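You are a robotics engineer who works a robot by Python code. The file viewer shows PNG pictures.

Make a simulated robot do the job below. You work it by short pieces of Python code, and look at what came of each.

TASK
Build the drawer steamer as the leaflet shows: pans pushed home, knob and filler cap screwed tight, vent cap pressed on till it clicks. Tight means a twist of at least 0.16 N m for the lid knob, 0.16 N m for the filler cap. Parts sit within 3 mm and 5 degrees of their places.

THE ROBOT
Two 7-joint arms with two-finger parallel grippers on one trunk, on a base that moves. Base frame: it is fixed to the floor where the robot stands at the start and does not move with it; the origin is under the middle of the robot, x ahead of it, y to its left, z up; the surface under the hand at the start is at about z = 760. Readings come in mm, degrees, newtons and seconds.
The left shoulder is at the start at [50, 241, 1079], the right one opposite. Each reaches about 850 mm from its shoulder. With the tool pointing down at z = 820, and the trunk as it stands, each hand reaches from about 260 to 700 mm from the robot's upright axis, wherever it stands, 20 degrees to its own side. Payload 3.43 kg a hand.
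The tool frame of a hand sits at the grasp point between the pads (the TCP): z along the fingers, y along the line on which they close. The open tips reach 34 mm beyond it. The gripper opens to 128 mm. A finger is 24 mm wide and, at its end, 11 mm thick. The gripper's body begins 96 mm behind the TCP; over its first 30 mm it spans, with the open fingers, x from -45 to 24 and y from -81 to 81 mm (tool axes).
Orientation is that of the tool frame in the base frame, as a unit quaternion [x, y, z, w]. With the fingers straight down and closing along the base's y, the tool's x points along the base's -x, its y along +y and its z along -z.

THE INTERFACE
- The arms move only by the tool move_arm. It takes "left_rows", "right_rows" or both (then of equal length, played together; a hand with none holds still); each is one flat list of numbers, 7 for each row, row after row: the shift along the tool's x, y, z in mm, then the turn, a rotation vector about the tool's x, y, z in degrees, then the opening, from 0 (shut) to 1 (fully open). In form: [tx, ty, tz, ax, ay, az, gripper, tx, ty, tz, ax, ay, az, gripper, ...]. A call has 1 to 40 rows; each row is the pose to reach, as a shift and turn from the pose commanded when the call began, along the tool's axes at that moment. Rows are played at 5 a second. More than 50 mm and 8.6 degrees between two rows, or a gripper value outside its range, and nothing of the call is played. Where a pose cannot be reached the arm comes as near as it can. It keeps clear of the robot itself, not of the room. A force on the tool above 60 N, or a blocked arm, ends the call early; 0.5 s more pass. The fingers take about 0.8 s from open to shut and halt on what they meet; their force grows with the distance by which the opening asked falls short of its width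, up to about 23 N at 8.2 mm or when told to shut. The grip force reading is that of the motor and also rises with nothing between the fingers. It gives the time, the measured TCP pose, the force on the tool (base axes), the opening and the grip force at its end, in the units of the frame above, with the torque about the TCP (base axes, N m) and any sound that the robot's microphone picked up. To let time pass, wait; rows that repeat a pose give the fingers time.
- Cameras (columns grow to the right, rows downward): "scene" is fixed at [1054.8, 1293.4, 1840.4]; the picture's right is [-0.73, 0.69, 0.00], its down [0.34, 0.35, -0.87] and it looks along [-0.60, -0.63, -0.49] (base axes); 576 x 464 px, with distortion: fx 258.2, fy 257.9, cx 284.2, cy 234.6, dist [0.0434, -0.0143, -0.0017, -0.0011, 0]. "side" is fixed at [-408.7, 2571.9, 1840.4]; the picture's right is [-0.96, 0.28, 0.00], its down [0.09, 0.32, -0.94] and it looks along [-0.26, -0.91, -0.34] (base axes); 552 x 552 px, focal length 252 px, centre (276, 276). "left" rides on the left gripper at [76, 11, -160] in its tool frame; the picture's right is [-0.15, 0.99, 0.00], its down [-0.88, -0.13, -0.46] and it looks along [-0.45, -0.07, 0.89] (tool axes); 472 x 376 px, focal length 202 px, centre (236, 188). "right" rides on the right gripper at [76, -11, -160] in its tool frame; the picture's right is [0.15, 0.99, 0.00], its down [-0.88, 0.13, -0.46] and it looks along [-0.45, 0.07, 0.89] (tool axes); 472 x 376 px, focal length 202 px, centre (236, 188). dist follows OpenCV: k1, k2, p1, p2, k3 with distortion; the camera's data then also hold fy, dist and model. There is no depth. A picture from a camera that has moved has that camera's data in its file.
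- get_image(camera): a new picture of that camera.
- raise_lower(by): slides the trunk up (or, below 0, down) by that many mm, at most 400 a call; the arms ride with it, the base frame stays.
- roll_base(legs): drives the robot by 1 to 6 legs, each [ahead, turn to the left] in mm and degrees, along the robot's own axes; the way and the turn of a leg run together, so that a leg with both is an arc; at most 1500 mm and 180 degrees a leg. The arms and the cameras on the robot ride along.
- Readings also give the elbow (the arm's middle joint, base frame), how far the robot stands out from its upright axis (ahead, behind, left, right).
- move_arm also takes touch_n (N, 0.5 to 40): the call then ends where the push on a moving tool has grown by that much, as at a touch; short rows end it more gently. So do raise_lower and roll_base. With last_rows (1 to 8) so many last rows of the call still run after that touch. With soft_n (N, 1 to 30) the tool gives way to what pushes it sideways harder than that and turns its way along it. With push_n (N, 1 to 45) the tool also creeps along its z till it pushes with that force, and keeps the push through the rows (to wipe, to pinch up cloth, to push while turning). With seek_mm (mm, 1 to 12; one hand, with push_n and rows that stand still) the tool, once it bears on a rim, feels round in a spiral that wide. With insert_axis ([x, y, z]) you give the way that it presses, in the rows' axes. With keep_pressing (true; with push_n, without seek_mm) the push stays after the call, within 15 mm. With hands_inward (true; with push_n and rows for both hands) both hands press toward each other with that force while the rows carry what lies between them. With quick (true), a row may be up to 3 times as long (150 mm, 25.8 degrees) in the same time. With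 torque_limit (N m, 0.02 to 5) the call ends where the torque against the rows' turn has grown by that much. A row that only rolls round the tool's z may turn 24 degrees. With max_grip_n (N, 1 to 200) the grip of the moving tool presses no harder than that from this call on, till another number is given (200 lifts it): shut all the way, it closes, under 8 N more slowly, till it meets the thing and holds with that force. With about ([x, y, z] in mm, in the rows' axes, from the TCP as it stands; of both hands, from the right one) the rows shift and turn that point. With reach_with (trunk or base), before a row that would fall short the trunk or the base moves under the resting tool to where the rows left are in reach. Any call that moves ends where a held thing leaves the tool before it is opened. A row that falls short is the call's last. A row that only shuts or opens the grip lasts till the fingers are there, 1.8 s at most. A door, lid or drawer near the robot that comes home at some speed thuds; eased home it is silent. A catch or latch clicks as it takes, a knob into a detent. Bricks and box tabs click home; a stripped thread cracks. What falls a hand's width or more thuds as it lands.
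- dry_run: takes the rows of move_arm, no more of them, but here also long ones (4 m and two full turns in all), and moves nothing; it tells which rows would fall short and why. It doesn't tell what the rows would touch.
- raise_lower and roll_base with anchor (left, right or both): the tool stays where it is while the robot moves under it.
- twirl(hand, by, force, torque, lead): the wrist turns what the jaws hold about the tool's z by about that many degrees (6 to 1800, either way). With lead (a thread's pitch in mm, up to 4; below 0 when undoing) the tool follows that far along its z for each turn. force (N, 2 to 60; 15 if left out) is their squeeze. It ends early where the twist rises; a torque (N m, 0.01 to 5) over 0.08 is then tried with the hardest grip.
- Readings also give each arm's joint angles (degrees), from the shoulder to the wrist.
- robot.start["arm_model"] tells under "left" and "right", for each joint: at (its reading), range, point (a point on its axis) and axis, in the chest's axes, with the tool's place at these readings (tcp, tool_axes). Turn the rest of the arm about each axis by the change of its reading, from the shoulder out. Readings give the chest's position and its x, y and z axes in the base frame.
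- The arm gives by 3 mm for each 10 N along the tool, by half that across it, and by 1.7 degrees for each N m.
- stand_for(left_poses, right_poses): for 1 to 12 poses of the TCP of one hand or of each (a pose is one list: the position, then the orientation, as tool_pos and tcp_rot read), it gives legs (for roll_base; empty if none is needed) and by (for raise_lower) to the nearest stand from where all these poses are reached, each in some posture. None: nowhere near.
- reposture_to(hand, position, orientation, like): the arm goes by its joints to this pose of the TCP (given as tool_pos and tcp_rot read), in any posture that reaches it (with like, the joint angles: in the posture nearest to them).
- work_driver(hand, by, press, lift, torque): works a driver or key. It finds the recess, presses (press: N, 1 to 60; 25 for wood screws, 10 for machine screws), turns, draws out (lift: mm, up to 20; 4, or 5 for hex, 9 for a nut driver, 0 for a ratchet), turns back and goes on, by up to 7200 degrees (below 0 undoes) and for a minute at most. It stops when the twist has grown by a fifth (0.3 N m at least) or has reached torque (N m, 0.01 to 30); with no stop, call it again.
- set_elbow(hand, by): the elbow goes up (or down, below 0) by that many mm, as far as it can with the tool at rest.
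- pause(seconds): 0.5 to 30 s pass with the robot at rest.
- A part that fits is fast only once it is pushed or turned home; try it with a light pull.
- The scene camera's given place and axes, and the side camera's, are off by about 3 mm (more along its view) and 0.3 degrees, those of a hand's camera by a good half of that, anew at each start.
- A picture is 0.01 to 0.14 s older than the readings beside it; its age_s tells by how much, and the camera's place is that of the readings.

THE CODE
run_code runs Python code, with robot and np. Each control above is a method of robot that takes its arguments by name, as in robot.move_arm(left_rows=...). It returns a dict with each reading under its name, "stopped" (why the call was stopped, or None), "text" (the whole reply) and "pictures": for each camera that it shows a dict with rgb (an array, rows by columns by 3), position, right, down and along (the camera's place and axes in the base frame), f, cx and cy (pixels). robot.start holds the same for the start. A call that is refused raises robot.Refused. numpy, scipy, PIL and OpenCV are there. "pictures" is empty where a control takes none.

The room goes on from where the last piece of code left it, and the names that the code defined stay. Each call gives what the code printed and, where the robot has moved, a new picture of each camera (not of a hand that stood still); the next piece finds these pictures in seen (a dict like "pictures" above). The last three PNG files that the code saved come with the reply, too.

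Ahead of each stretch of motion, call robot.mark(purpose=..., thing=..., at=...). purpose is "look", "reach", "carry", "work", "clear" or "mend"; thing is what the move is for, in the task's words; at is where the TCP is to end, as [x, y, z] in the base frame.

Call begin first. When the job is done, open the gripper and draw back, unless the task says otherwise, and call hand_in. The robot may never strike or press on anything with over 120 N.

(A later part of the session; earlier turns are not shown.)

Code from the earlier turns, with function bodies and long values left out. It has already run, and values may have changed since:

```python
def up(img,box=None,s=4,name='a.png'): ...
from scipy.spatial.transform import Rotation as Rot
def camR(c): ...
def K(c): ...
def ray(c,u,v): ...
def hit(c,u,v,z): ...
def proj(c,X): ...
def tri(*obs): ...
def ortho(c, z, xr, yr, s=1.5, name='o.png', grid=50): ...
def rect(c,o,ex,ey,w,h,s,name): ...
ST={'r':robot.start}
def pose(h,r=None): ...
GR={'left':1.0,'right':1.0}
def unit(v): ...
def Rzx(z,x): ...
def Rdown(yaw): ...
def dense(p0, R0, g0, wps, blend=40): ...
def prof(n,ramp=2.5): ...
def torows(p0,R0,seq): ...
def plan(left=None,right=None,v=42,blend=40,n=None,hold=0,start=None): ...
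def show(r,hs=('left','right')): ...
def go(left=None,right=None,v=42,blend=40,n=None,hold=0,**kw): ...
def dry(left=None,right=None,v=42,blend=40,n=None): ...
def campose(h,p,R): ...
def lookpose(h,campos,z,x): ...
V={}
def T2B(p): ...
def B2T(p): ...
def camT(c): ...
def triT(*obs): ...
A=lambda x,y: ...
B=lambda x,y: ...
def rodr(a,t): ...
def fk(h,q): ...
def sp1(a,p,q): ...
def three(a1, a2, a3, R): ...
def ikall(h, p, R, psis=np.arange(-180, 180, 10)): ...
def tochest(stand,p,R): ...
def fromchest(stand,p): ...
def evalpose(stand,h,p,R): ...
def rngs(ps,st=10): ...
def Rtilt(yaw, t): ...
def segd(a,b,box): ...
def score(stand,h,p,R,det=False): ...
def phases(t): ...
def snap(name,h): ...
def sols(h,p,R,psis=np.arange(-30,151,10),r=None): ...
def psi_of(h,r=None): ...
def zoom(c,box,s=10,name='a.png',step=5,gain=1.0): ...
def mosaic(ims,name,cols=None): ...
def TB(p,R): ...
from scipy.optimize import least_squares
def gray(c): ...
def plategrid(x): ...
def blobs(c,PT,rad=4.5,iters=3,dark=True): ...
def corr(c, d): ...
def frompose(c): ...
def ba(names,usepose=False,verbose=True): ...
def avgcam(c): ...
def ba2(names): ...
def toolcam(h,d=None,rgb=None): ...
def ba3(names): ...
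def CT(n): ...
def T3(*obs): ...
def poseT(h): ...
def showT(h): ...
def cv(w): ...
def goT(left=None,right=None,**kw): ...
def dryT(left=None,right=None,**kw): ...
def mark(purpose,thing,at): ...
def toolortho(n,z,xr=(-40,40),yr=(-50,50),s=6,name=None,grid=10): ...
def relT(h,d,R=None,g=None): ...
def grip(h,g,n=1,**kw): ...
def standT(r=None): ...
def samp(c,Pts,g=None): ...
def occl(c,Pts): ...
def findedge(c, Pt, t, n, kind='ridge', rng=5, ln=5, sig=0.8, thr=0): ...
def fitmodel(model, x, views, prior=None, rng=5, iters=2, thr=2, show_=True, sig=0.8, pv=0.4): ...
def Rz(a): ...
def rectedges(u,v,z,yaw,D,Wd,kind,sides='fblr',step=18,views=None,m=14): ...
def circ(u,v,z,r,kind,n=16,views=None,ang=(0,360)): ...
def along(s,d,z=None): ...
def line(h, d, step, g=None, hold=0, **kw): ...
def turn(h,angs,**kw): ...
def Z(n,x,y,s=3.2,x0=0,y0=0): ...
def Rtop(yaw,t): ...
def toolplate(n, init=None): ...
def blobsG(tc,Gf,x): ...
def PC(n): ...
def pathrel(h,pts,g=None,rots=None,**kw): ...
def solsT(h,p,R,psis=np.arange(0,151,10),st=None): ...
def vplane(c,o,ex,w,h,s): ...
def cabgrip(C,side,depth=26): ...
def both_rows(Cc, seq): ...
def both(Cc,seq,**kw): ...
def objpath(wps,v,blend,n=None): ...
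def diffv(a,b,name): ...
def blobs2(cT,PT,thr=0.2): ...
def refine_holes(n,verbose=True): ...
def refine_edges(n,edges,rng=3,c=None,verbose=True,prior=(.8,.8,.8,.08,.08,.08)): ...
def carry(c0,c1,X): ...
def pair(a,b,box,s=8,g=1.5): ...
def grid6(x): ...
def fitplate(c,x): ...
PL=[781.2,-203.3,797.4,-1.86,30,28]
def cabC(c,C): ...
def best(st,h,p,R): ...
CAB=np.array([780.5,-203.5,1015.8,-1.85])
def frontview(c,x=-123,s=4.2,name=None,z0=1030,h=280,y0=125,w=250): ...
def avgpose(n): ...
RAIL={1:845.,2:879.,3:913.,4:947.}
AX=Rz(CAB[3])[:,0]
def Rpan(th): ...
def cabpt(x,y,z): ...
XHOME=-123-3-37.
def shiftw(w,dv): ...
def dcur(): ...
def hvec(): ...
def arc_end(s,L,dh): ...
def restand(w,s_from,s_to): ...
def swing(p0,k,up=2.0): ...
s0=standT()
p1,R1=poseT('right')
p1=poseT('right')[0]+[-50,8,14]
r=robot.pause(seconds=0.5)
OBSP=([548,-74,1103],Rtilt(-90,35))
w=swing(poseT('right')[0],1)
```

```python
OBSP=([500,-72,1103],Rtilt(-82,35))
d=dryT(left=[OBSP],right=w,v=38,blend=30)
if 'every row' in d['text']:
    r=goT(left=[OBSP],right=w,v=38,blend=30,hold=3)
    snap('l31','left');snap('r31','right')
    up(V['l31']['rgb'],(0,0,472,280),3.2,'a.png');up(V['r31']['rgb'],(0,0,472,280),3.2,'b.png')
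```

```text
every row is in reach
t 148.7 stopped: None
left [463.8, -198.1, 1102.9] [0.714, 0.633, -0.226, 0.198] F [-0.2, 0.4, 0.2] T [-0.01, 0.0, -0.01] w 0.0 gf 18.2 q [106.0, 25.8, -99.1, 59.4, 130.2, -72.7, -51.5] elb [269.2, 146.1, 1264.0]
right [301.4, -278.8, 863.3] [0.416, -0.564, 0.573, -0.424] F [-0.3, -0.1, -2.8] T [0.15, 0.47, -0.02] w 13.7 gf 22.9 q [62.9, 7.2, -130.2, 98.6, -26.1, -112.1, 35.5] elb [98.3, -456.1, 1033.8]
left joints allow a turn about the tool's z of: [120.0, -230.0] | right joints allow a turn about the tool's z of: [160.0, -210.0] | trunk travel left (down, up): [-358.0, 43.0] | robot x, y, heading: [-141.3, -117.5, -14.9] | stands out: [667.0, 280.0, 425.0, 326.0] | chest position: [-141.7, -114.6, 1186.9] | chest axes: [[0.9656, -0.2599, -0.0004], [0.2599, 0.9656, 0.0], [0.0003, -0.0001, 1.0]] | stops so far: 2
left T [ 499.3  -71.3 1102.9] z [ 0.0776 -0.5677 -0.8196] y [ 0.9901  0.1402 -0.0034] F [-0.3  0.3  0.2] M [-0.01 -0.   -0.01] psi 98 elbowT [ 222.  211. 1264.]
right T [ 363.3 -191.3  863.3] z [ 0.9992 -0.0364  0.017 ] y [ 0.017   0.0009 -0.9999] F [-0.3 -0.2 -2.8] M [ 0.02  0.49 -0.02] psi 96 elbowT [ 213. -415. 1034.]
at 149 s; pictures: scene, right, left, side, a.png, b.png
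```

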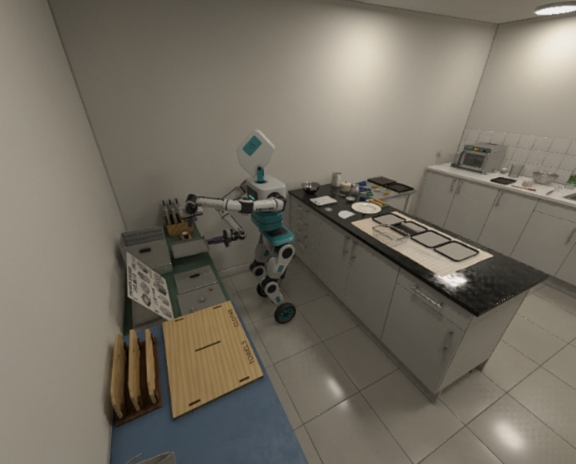

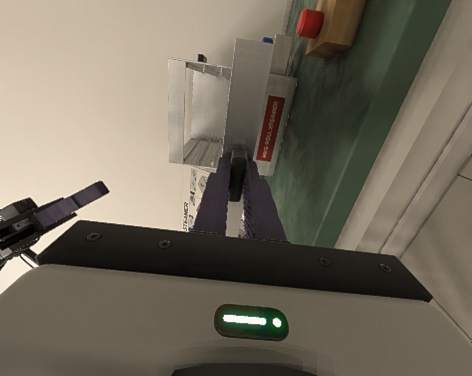

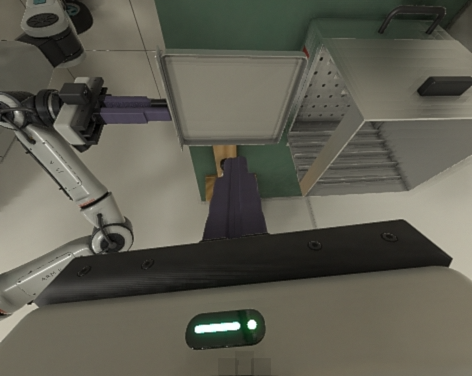

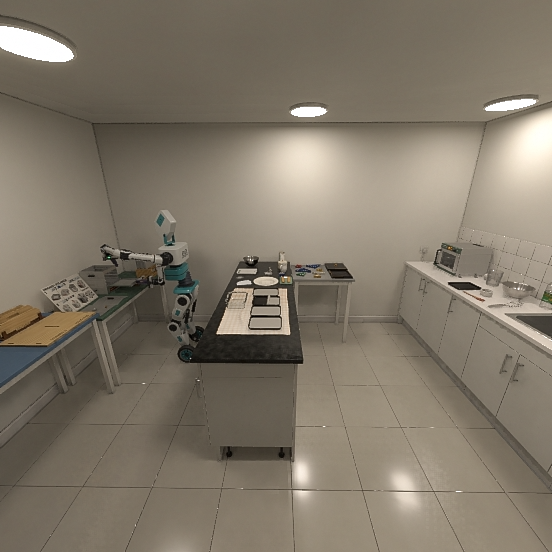

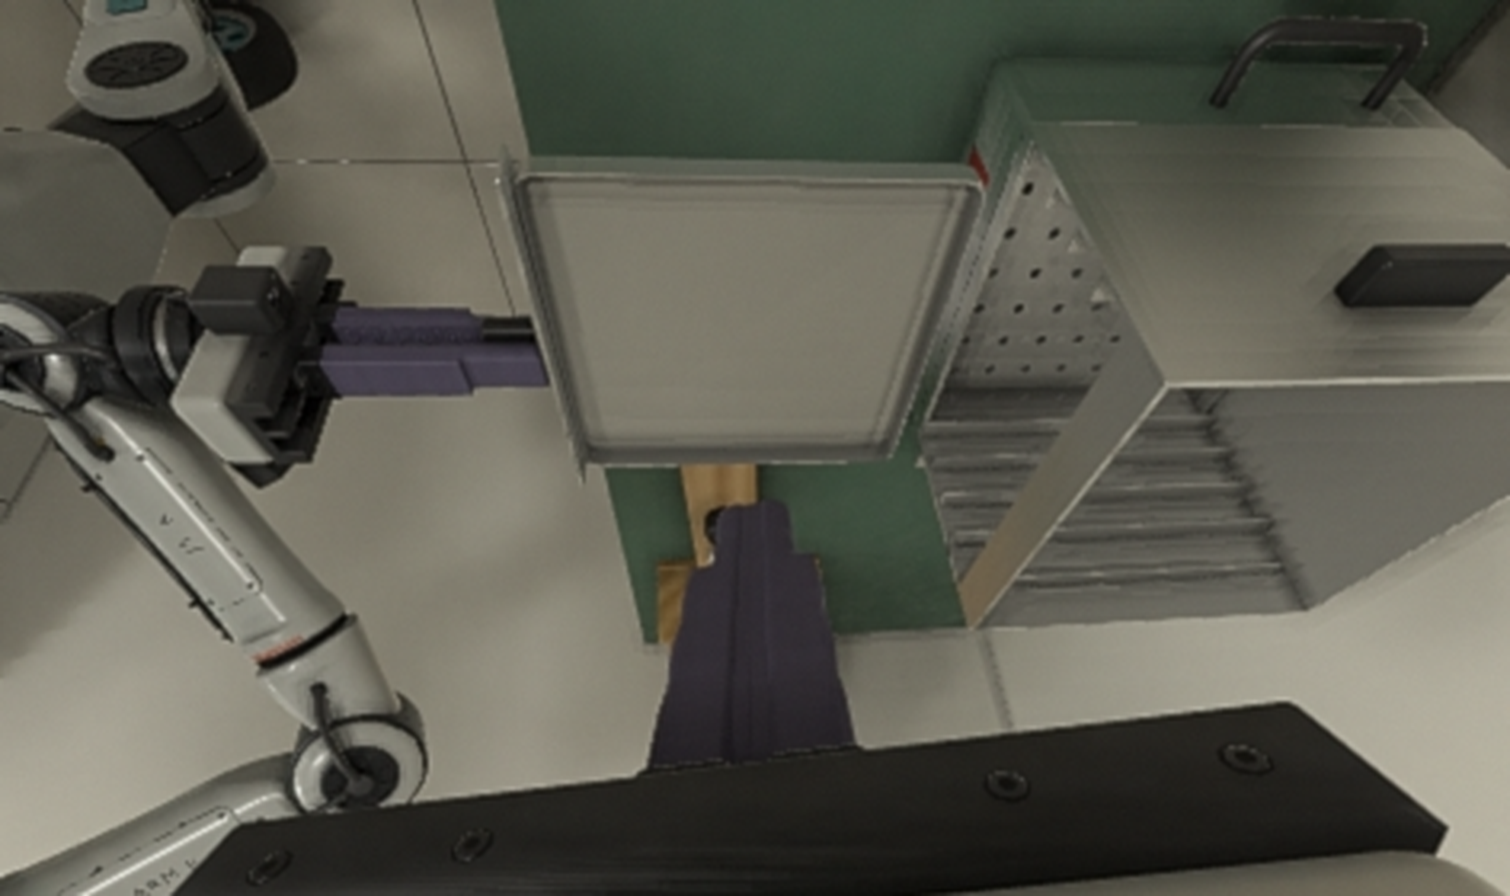

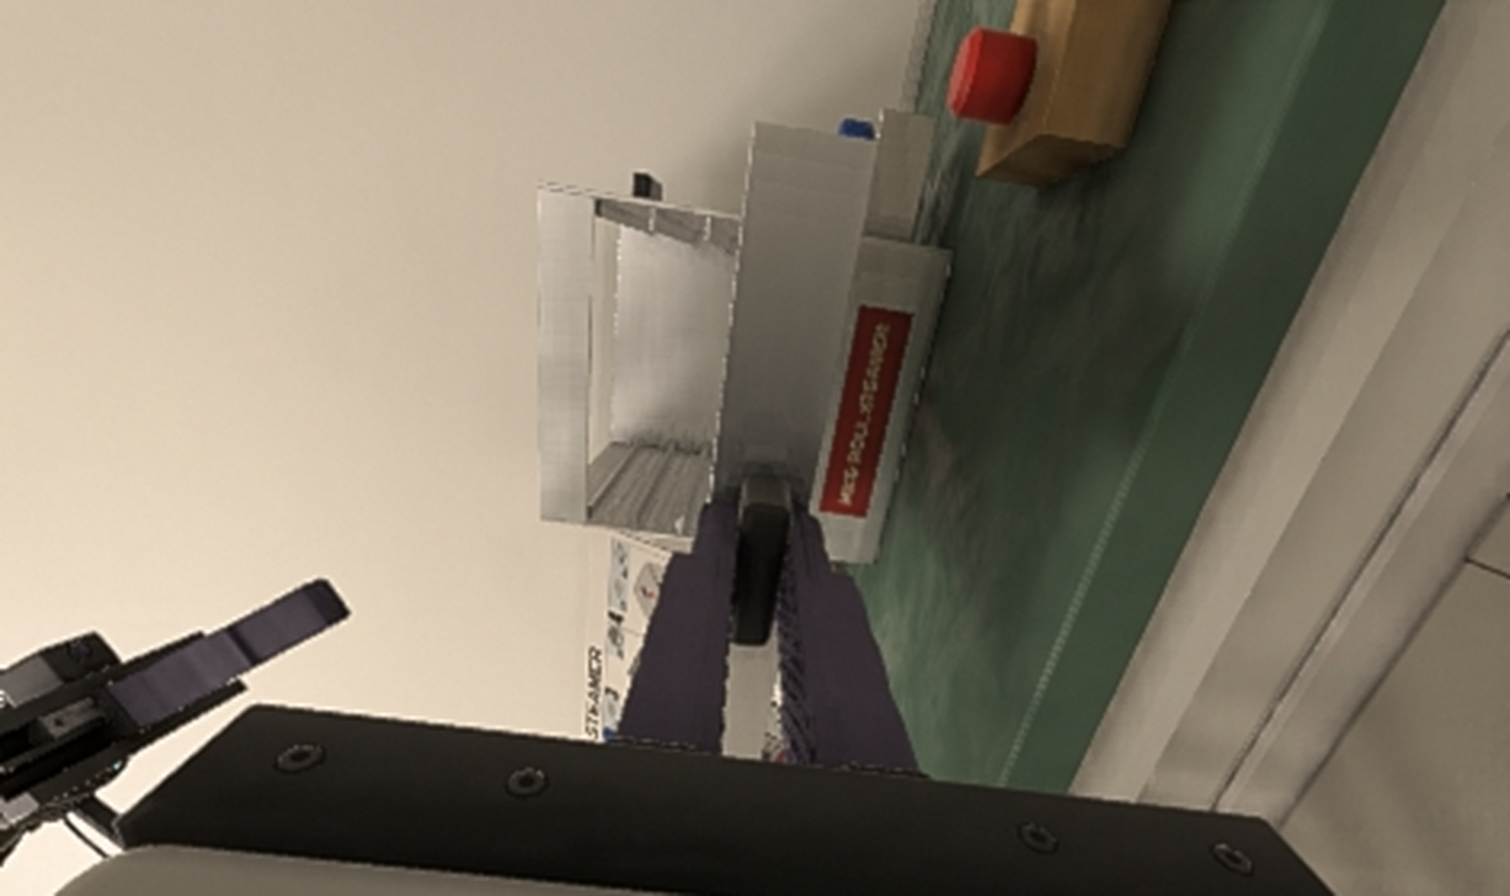

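```python
def cabedges():
    E=rectedges(*CAB,242.6,212.8,'ridge','l')
    return E
def refine_all(n,verbose=True):
    c=CT(n); G=plategrid(PL); o=blobs2(c,G); ob=[]
    up_=np.array([0,0,1.])
    edges=rectedges(*CAB,242.6,212.8,'ridge','lf')+[(cabpt(x,107.8,831.6),AX,up_,'ridge') for x in range(-100,101,20)]
    for m in edges:
        e=findedge(c,m[0],m[1],m[2],m[3],3,thr=1.5)
        if e: ob.append((m[0],m[1],camR(c)@unit(e[0]-c['position'])))
    def f(d):
        cc=corr(c,d); M=camR(cc)
        a=(proj(cc,G[list(o)])-np.array(list(o.values()))).ravel()/0.15 if o else []
        return np.r_[a,[(P_-cc['position'])@unit(np.cross(M.T@dc,t))/0.6 for P_,t,dc in ob],d/np.array([.8,.8,.8,.08,.08,.08])]
    s=least_squares(f,np.zeros(6),loss='soft_l1')
    if verbose: print(n,'holes',len(o),'edges',len(ob),'d',s.x.round(2))
    return corr(c,s.x)
def toolC(n):
    p,R=avgpose(n); Q=Rot.from_euler('z',-CAB[3],degrees=True); return Q.apply(p-[CAB[0],CAB[1],0]),Q*R
cl31=refine_all('l31'); pc_,Rc_=toolC('r31'); print(pc_.round(1),Rc_.as_matrix().round(4).T)
ortho(cabC(cl31,CAB),866,(-400,-90),(-135,135),4,'a.png',10)
mosaic([zoom(V['l31'],(150,40,200,70),14,None,gain=1.4),zoom(V['l31'],(275,40,325,70),14,None,gain=1.4),zoom(V['l31'],(160,125,210,155),14,None,gain=1.4),zoom(V['l31'],(255,122,305,152),14,None,gain=1.4)],'b.png',2)
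mosaic([toolortho('r30',36,(-120,120),(-40,40),4),toolortho('r31',36,(-120,120),(-40,40),4)],'c.png')
```

```text
l31 holes 12 edges 20 d [ 0.45  0.58 -0.11  0.09  0.21  0.1 ]
[-417.2   -1.9  863.7] [[-0.0051 -1.     -0.0011]
 [ 0.0164  0.001  -0.9999]
 [ 0.9999 -0.0051  0.0164]]
at 149 s; pictures: a.png, b.png, c.png
```

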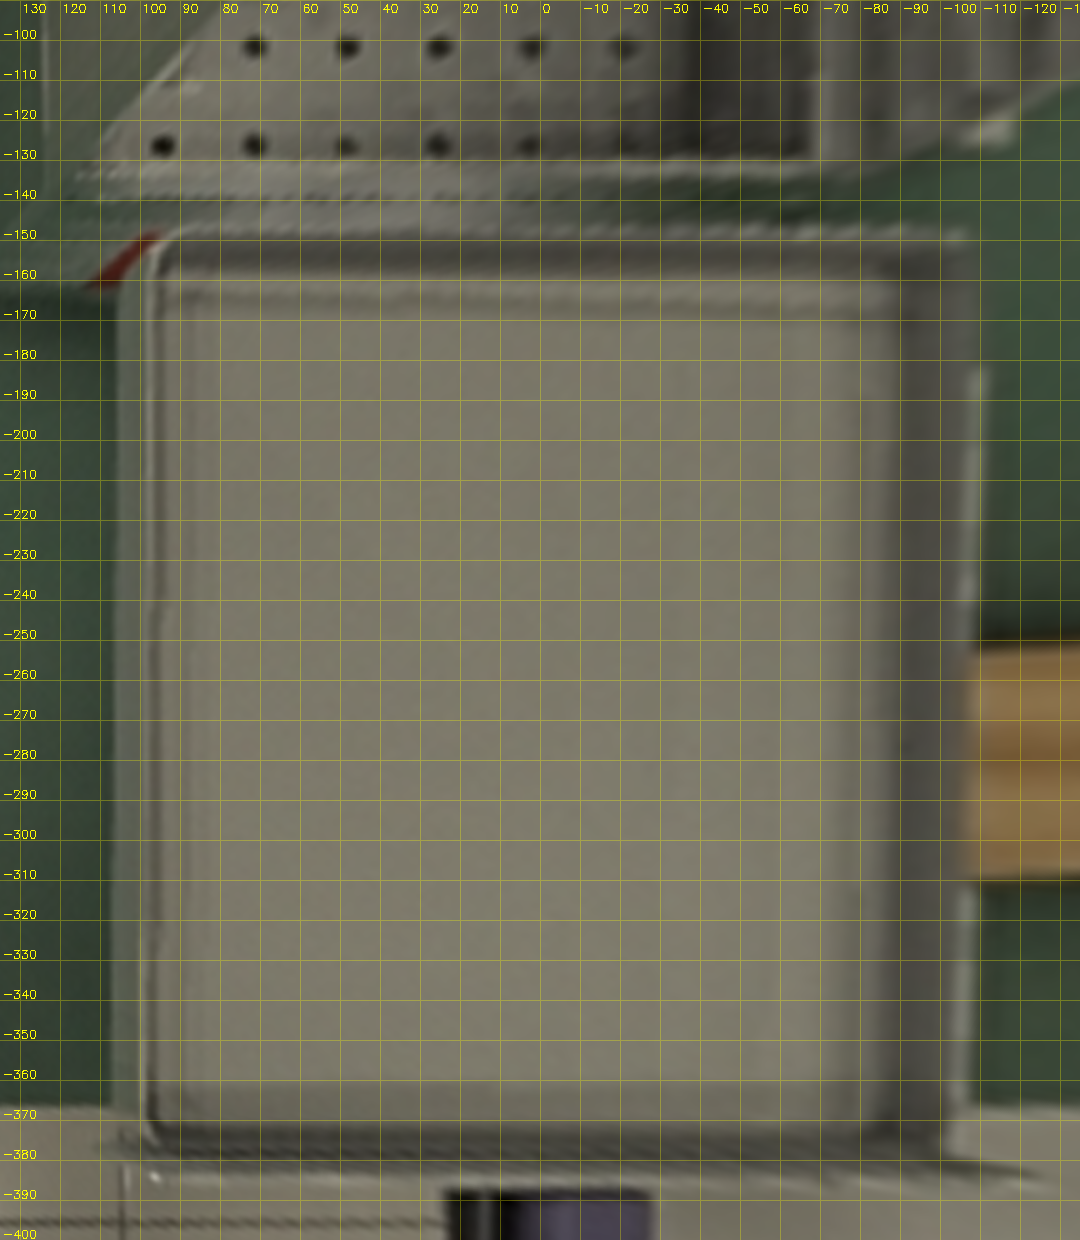

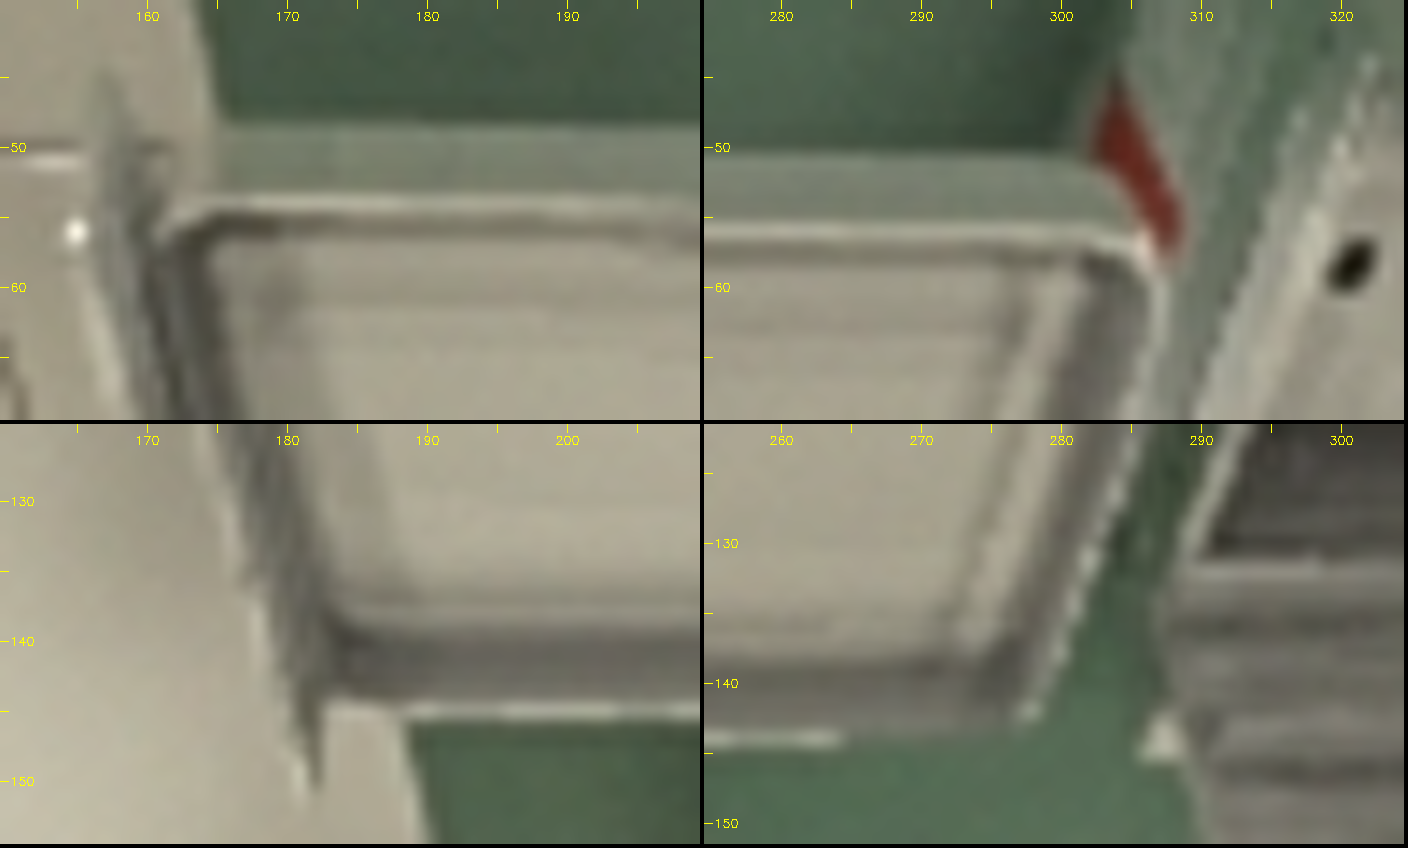

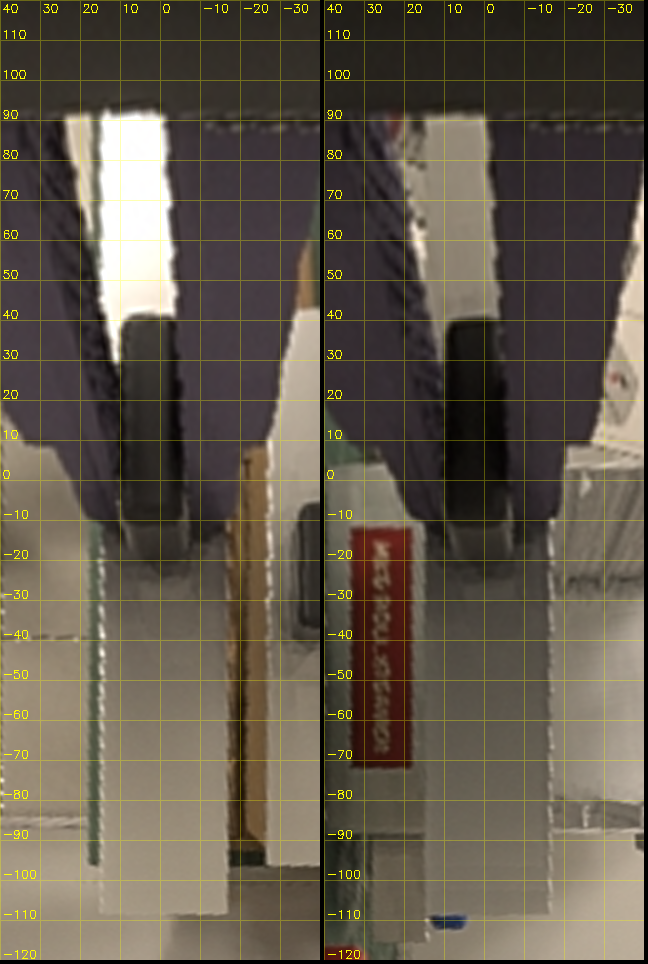

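```python
def panedges(x,x0,xs=range(50,261,12),roll=0):
    # x: y0,z0(rim at the tool),yaw,pitch,W,depth ; x0: tool's x in the cabinet frame
    y0,z0,yaw,pit,Wp,dep=x; Q=Rot.from_euler('zyx',[0,0,0]).as_matrix()
    Q=(Rot.from_euler('z',yaw,degrees=True)*Rot.from_euler('y',-pit,degrees=True)*Rot.from_euler('x',roll,degrees=True)).as_matrix(); O=np.array([x0,y0,z0]); E=[]
    for s in xs:
        E.append((O+Q@[s,Wp/2-1,0],Q[:,0],Q[:,1],'ridge'))
        if s<230: E.append((O+Q@[s,-Wp/2+1,0],Q[:,0],-Q[:,1],'ridge'))
        if s>65 and s<250: E.append((O+Q@[s,Wp/2,-dep],Q[:,0],Q[:,1],'down'))
    return E
def fitpan(c,n,prior=(1,1.5,0.6,0.8,3,3),Wp=205,dep=15,xs=range(50,261,12)):
    p,R=toolC(n); M=R.as_matrix(); yaw=np.degrees(np.arctan2(M[1,2],M[0,2])); pit=np.degrees(np.arcsin(M[2,2])); roll=np.degrees(np.arcsin(-M[2,0]))
    x=fitmodel(lambda x:panedges(x,p[0],xs,roll),[p[1],p[2]-14.5+dep,yaw,pit,Wp,dep],{'l':cabC(c,CAB)},prior=np.array(prior),rng=4,pv=0.3,thr=1.0,sig=1.0)
    print('tool',p.round(1),'yaw %.2f pitch %.2f roll %.2f'%(yaw,pit,roll),'| far end: y %.1f bottom z %.1f'%(x[0]+270*np.radians(x[2]),x[1]-x[5]+270*np.radians(x[3])),'| near end y %.1f bottom z %.1f'%(x[0]+37*np.radians(x[2]),x[1]-x[5]+37*np.radians(x[3])))
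    return x
x=fitpan(cl31,'r31'); print(fitmodel.e.round(1))
frontview(CT('r31'),name='a.png',s=3.6);
```

```text
fit [ -2.34 865.53  -0.16   0.79 206.51  13.54] sd [0.97 1.19 0.21 0.31 0.84 0.34] n {'l': 44} mad 0.16
tool [-417.2   -1.9  863.7] yaw -0.29 pitch 0.94 roll 0.06 | far end: y -3.1 bottom z 855.7 | near end y -2.4 bottom z 852.5
[-0.1  0.2  0.   0.2  0.2 -0.1  0.   0.2 -0.2  0.   0.  -0.5  0.2 -0.3 -0.7  0.  -0.1 -0.2 -0.1 -0.2  0.1 -0.2  0.2  0.   0.4  0.7  0.2 -0.3  0.3  0.2 -0.3
  0.2 -0.2 -0.1 -0.1 -0.1 -0.1 -0.3 -0.1  0.1  0.   0.2  0.2  0.1]
at 149 s; pictures: a.png
```

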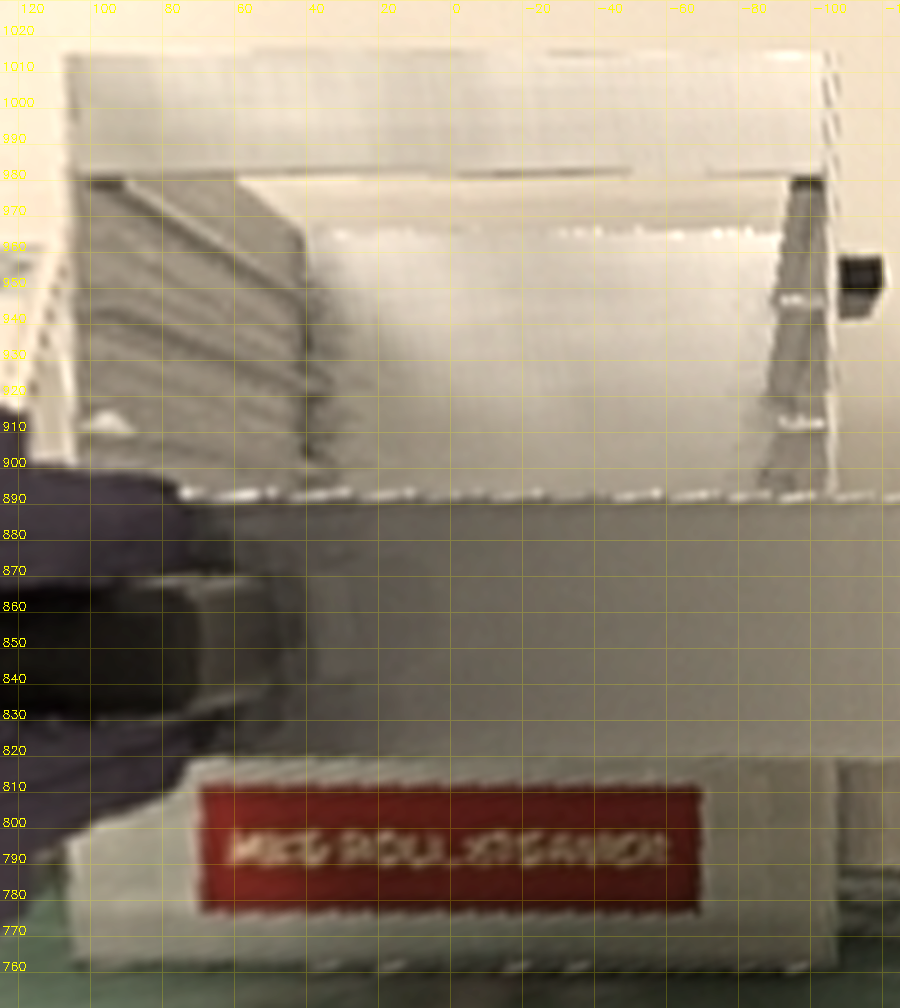

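```python
def Rcmd(h,n=None):
    R=avgpose(n)[1] if n else poseT(h)[1]
    return Rot.from_rotvec(-np.radians(1.7)*B2T(ST['r'][h+'_torque']))*R
def pathC(h,pts,rots=None,n=None,g=None,**kw):
    # pts: shifts in cabinet axes; rots: rotation vectors (deg) in cabinet axes
    R=Rcmd(h,n); Q=Rot.from_euler('z',CAB[3],degrees=True); rows=[]
    for k,d in enumerate(pts):
        rv=[0,0,0] if rots is None else list(R.inv().apply(Q.apply(np.array(rots[k],float))))
        gg=GR[h] if g is None else (g[k] if hasattr(g,'__len__') else g)
        rows+=[float(x) for x in list(R.inv().apply(Q.apply(np.array(d,float))))+rv]+[float(gg)]
    r=robot.move_arm(**{h+'_rows':rows},**kw); ST['r']=r; GR[h]=rows[-1]; show(r,[h]); showT(h); return r
mark('work','pan 1',cabpt(-162,0,859))
pts=[];rots=[]
for s,a in ((2,.4),(6,.8),(11,1),(16,1),(21,1),(26,1),(31,1),(36,1),(41,1),(46,1),(51,1),(56,1),(60,1)):
    pts.append([s,2.0*a,-0.8*a]); rots.append([0,0.55*a,0.22*a])
r=pathC('right',pts,rots,'r31',touch_n=4)
snap('l32','left');snap('r32','right')
x=fitpan(cl31|{'rgb':V['l32']['rgb']},'r32',Wp=206.3,dep=14,xs=range(50,225,10))
up(V['l32']['rgb'],(120,0,420,220),4.5,'a.png')
```

```text
t 152.3 stopped: None
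right [359.5, -292.6, 863.6] [0.416, -0.561, 0.575, -0.427] F [-0.3, -0.1, -3.2] T [0.17, 0.45, -0.01] w 13.7 gf 23.2 q [56.7, 12.7, -116.2, 89.9, -35.5, -96.5, 28.5] elb [73.3, -475.8, 1011.5]
right joints allow a turn about the tool's z of: [160.0, -220.0] | trunk travel left (down, up): [-358.0, 43.0] | robot x, y, heading: [-141.3, -117.5, -14.9] | stands out: [667.0, 280.0, 425.0, 358.0] | chest position: [-141.1, -115.7, 1186.4] | chest axes: [[0.9656, -0.2599, -0.0004], [0.2599, 0.9656, 0.0], [0.0004, -0.0001, 1.0]] | stops so far: 2
right T [ 423.  -189.6  863.6] z [ 0.9992 -0.0322  0.0252] y [ 0.0252 -0.0001 -0.9997] F [-0.3 -0.2 -3.2] M [ 0.05  0.48 -0.01] psi 88 elbowT [ 194. -441. 1012.]
fit [  1.7  865.14  -0.27   0.51 207.2   13.47] sd [1.11 1.41 0.23 0.35 0.96 0.35] n {'l': 50} mad 0.20
tool [-357.1    2.3  863.4] yaw 0.04 pitch 1.40 roll -0.01 | far end: y 0.4 bottom z 854.1 | near end y 1.5 bottom z 852.0
at 152 s; pictures: scene, right, side, a.png
```

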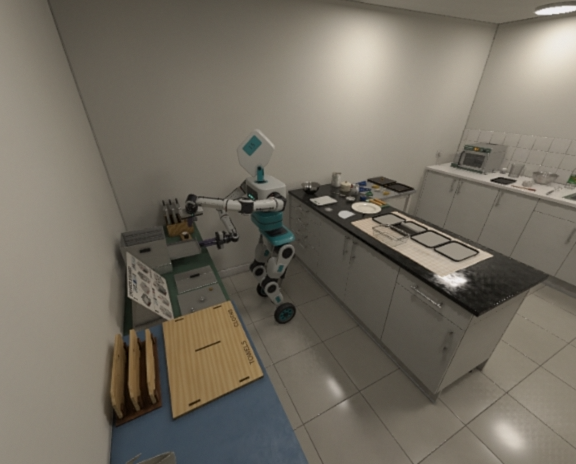

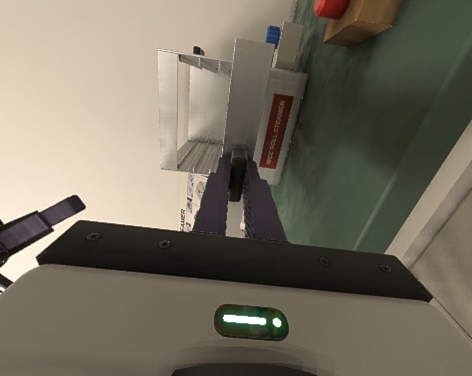

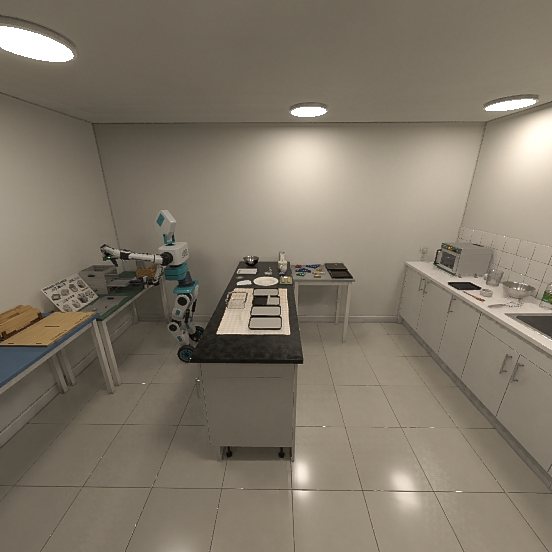

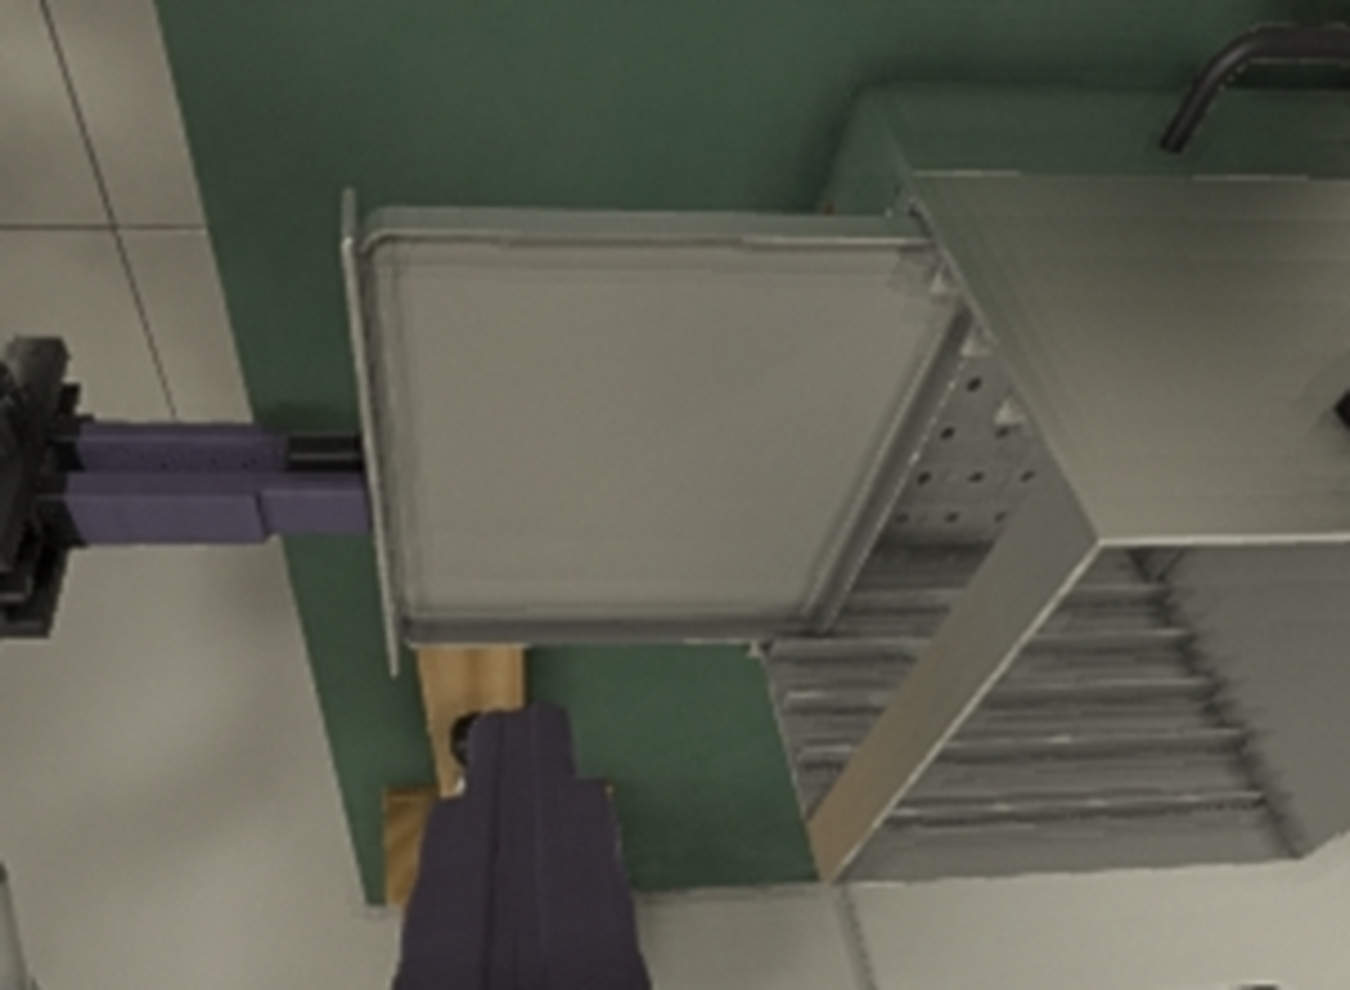

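```python
pts=[];rots=[]
for s in list(np.arange(10,181,10))+[185,189,192,195,198,201,204]:
    a=min(1,s/60); b=min(1,s/180)
    pts.append([s,-1.5*a,-4.0*b]); rots.append([0,0.7*a,0])
r=pathC('right',pts,rots,'r32',touch_n=6)
snap('l33','left');snap('r33','right'); print(toolC('r33')[0].round(1))
up(V['l33']['rgb'],(170,0,470,220),4.5,'a.png')
```

```text
t 160.2 stopped: stopped in row 19 (right hand): the force on the tool changed by as much as was asked; the commanded pose now lies on the row's line, as far along as the tool got
right [526.9, -344.8, 859.0] [0.418, -0.563, 0.572, -0.425] F [-0.2, -1.0, 1.8] T [0.04, 0.1, 0.0] w 13.7 gf 22.8 q [61.3, 2.1, -111.6, 49.5, -30.7, -64.6, 39.7] elb [102.3, -424.8, 1030.5]
right joints allow a turn about the tool's z of: [140.0, -230.0] | trunk travel left (down, up): [-356.0, 45.0] | robot x, y, heading: [-141.2, -117.5, -14.9] | stands out: [742.0, 280.0, 425.0, 307.0] | chest position: [-141.3, -115.2, 1185.7] | chest axes: [[0.9656, -0.2599, 0.0002], [0.2599, 0.9656, 0.0], [-0.0002, 0.0001, 1.0]] | stops so far: 2 | stopped in row 19 (right hand): the force on the tool changed by as much as was asked; the commanded pose now lies on the row's line, as far along as the tool got
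right T [ 598.2 -196.7  859. ] z [ 0.9994 -0.0313  0.0161] y [ 0.0161 -0.0001 -0.9999] F [ 0.1 -1.   1.8] M [0.01 0.11 0.  ] psi 98 elbowT [ 209. -384. 1030.]
[-181.2    0.1  858.7]
at 160 s; pictures: scene, right, side, a.png
```

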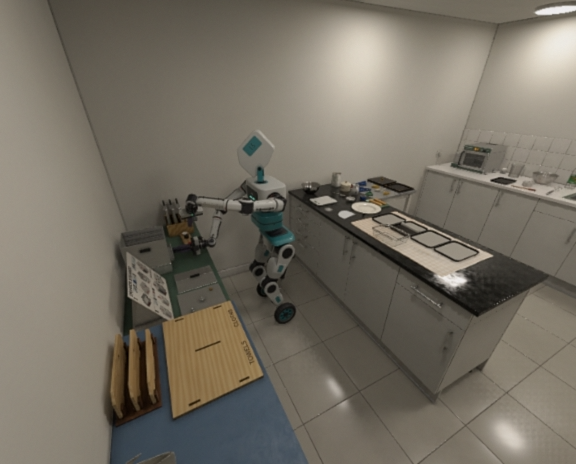

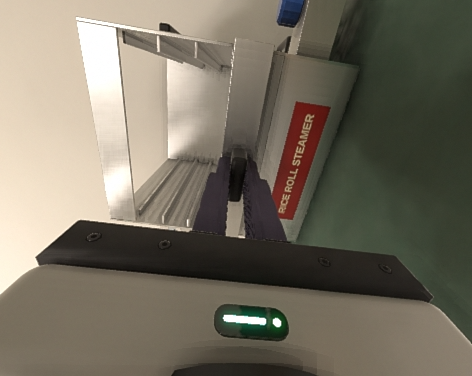

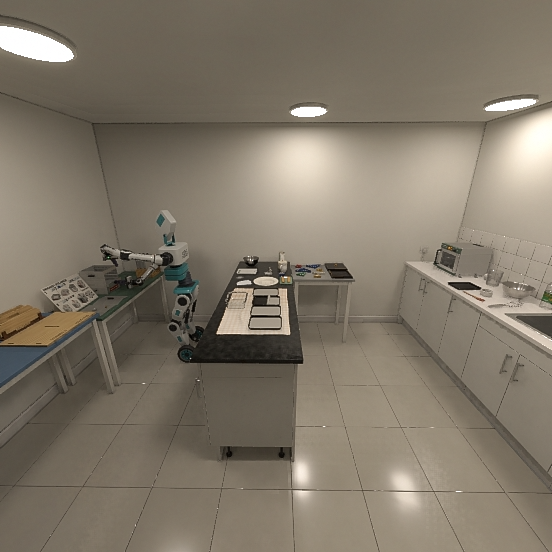

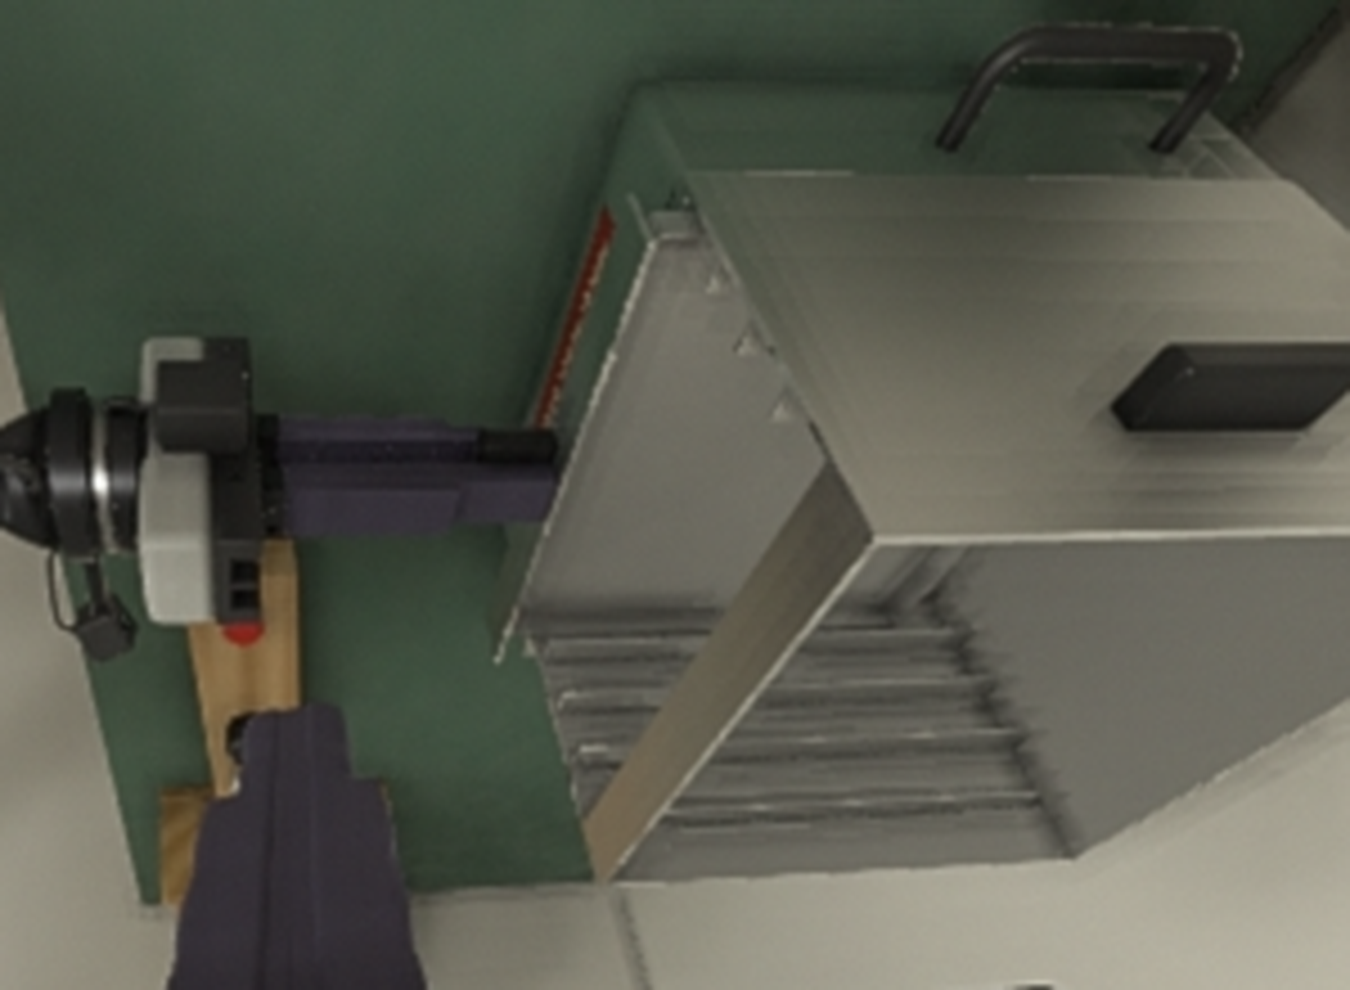

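```python
pts=[[s,0,1.0*min(1,s/6)] for s in (3,7,11,14,16,18,20,22,24,26,28)]; rots=[[0,0.5*min(1,p[0]/8),0] for p in pts]
r=pathC('right',pts,rots,'r33',touch_n=6)
snap('l34','left');snap('r34','right'); print(toolC('r34')[0].round(1))
mosaic([zoom(V['l33'],(270,30,350,160),7,None,gain=1.3),zoom(V['l34'],(270,30,350,160),7,None,gain=1.3)],'a.png'); up(V['r34']['rgb'],(0,0,472,280),3.2,'b.png')
```

```text
t 162.7 stopped: stopped in row 10 (right hand): the force on the tool changed by as much as was asked; the commanded pose now lies on the row's line, as far along as the tool got
right [548.7, -351.2, 860.5] [0.421, -0.567, 0.568, -0.422] F [-0.4, 0.0, 4.0] T [0.09, 0.18, 0.02] w 13.7 gf 23.1 q [61.3, -0.9, -110.6, 41.7, -30.4, -59.2, 40.6] elb [109.6, -408.0, 1028.1]
right joints allow a turn about the tool's z of: [140.0, -220.0] | trunk travel left (down, up): [-356.0, 45.0] | robot x, y, heading: [-141.3, -117.5, -14.9] | stands out: [762.0, 280.0, 425.0, 297.0] | chest position: [-141.5, -115.2, 1185.7] | chest axes: [[0.9656, -0.2599, 0.0004], [0.2599, 0.9656, 0.0], [-0.0004, 0.0001, 1.0]] | stops so far: 2 | stopped in row 10 (right hand): the force on the tool changed by as much as was asked; the commanded pose now lies on the row's line, as far along as the tool got
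right T [ 620.9 -197.2  860.5] z [ 0.9995 -0.0313  0.002 ] y [ 0.002   0.0002 -1.    ] F [-0.4 -0.1  4. ] M [0.04 0.2  0.02] psi 98 elbowT [ 211. -366. 1028.]
[-160.3    1.   860.4]
at 163 s; pictures: scene, right, side, a.png, b.png
```

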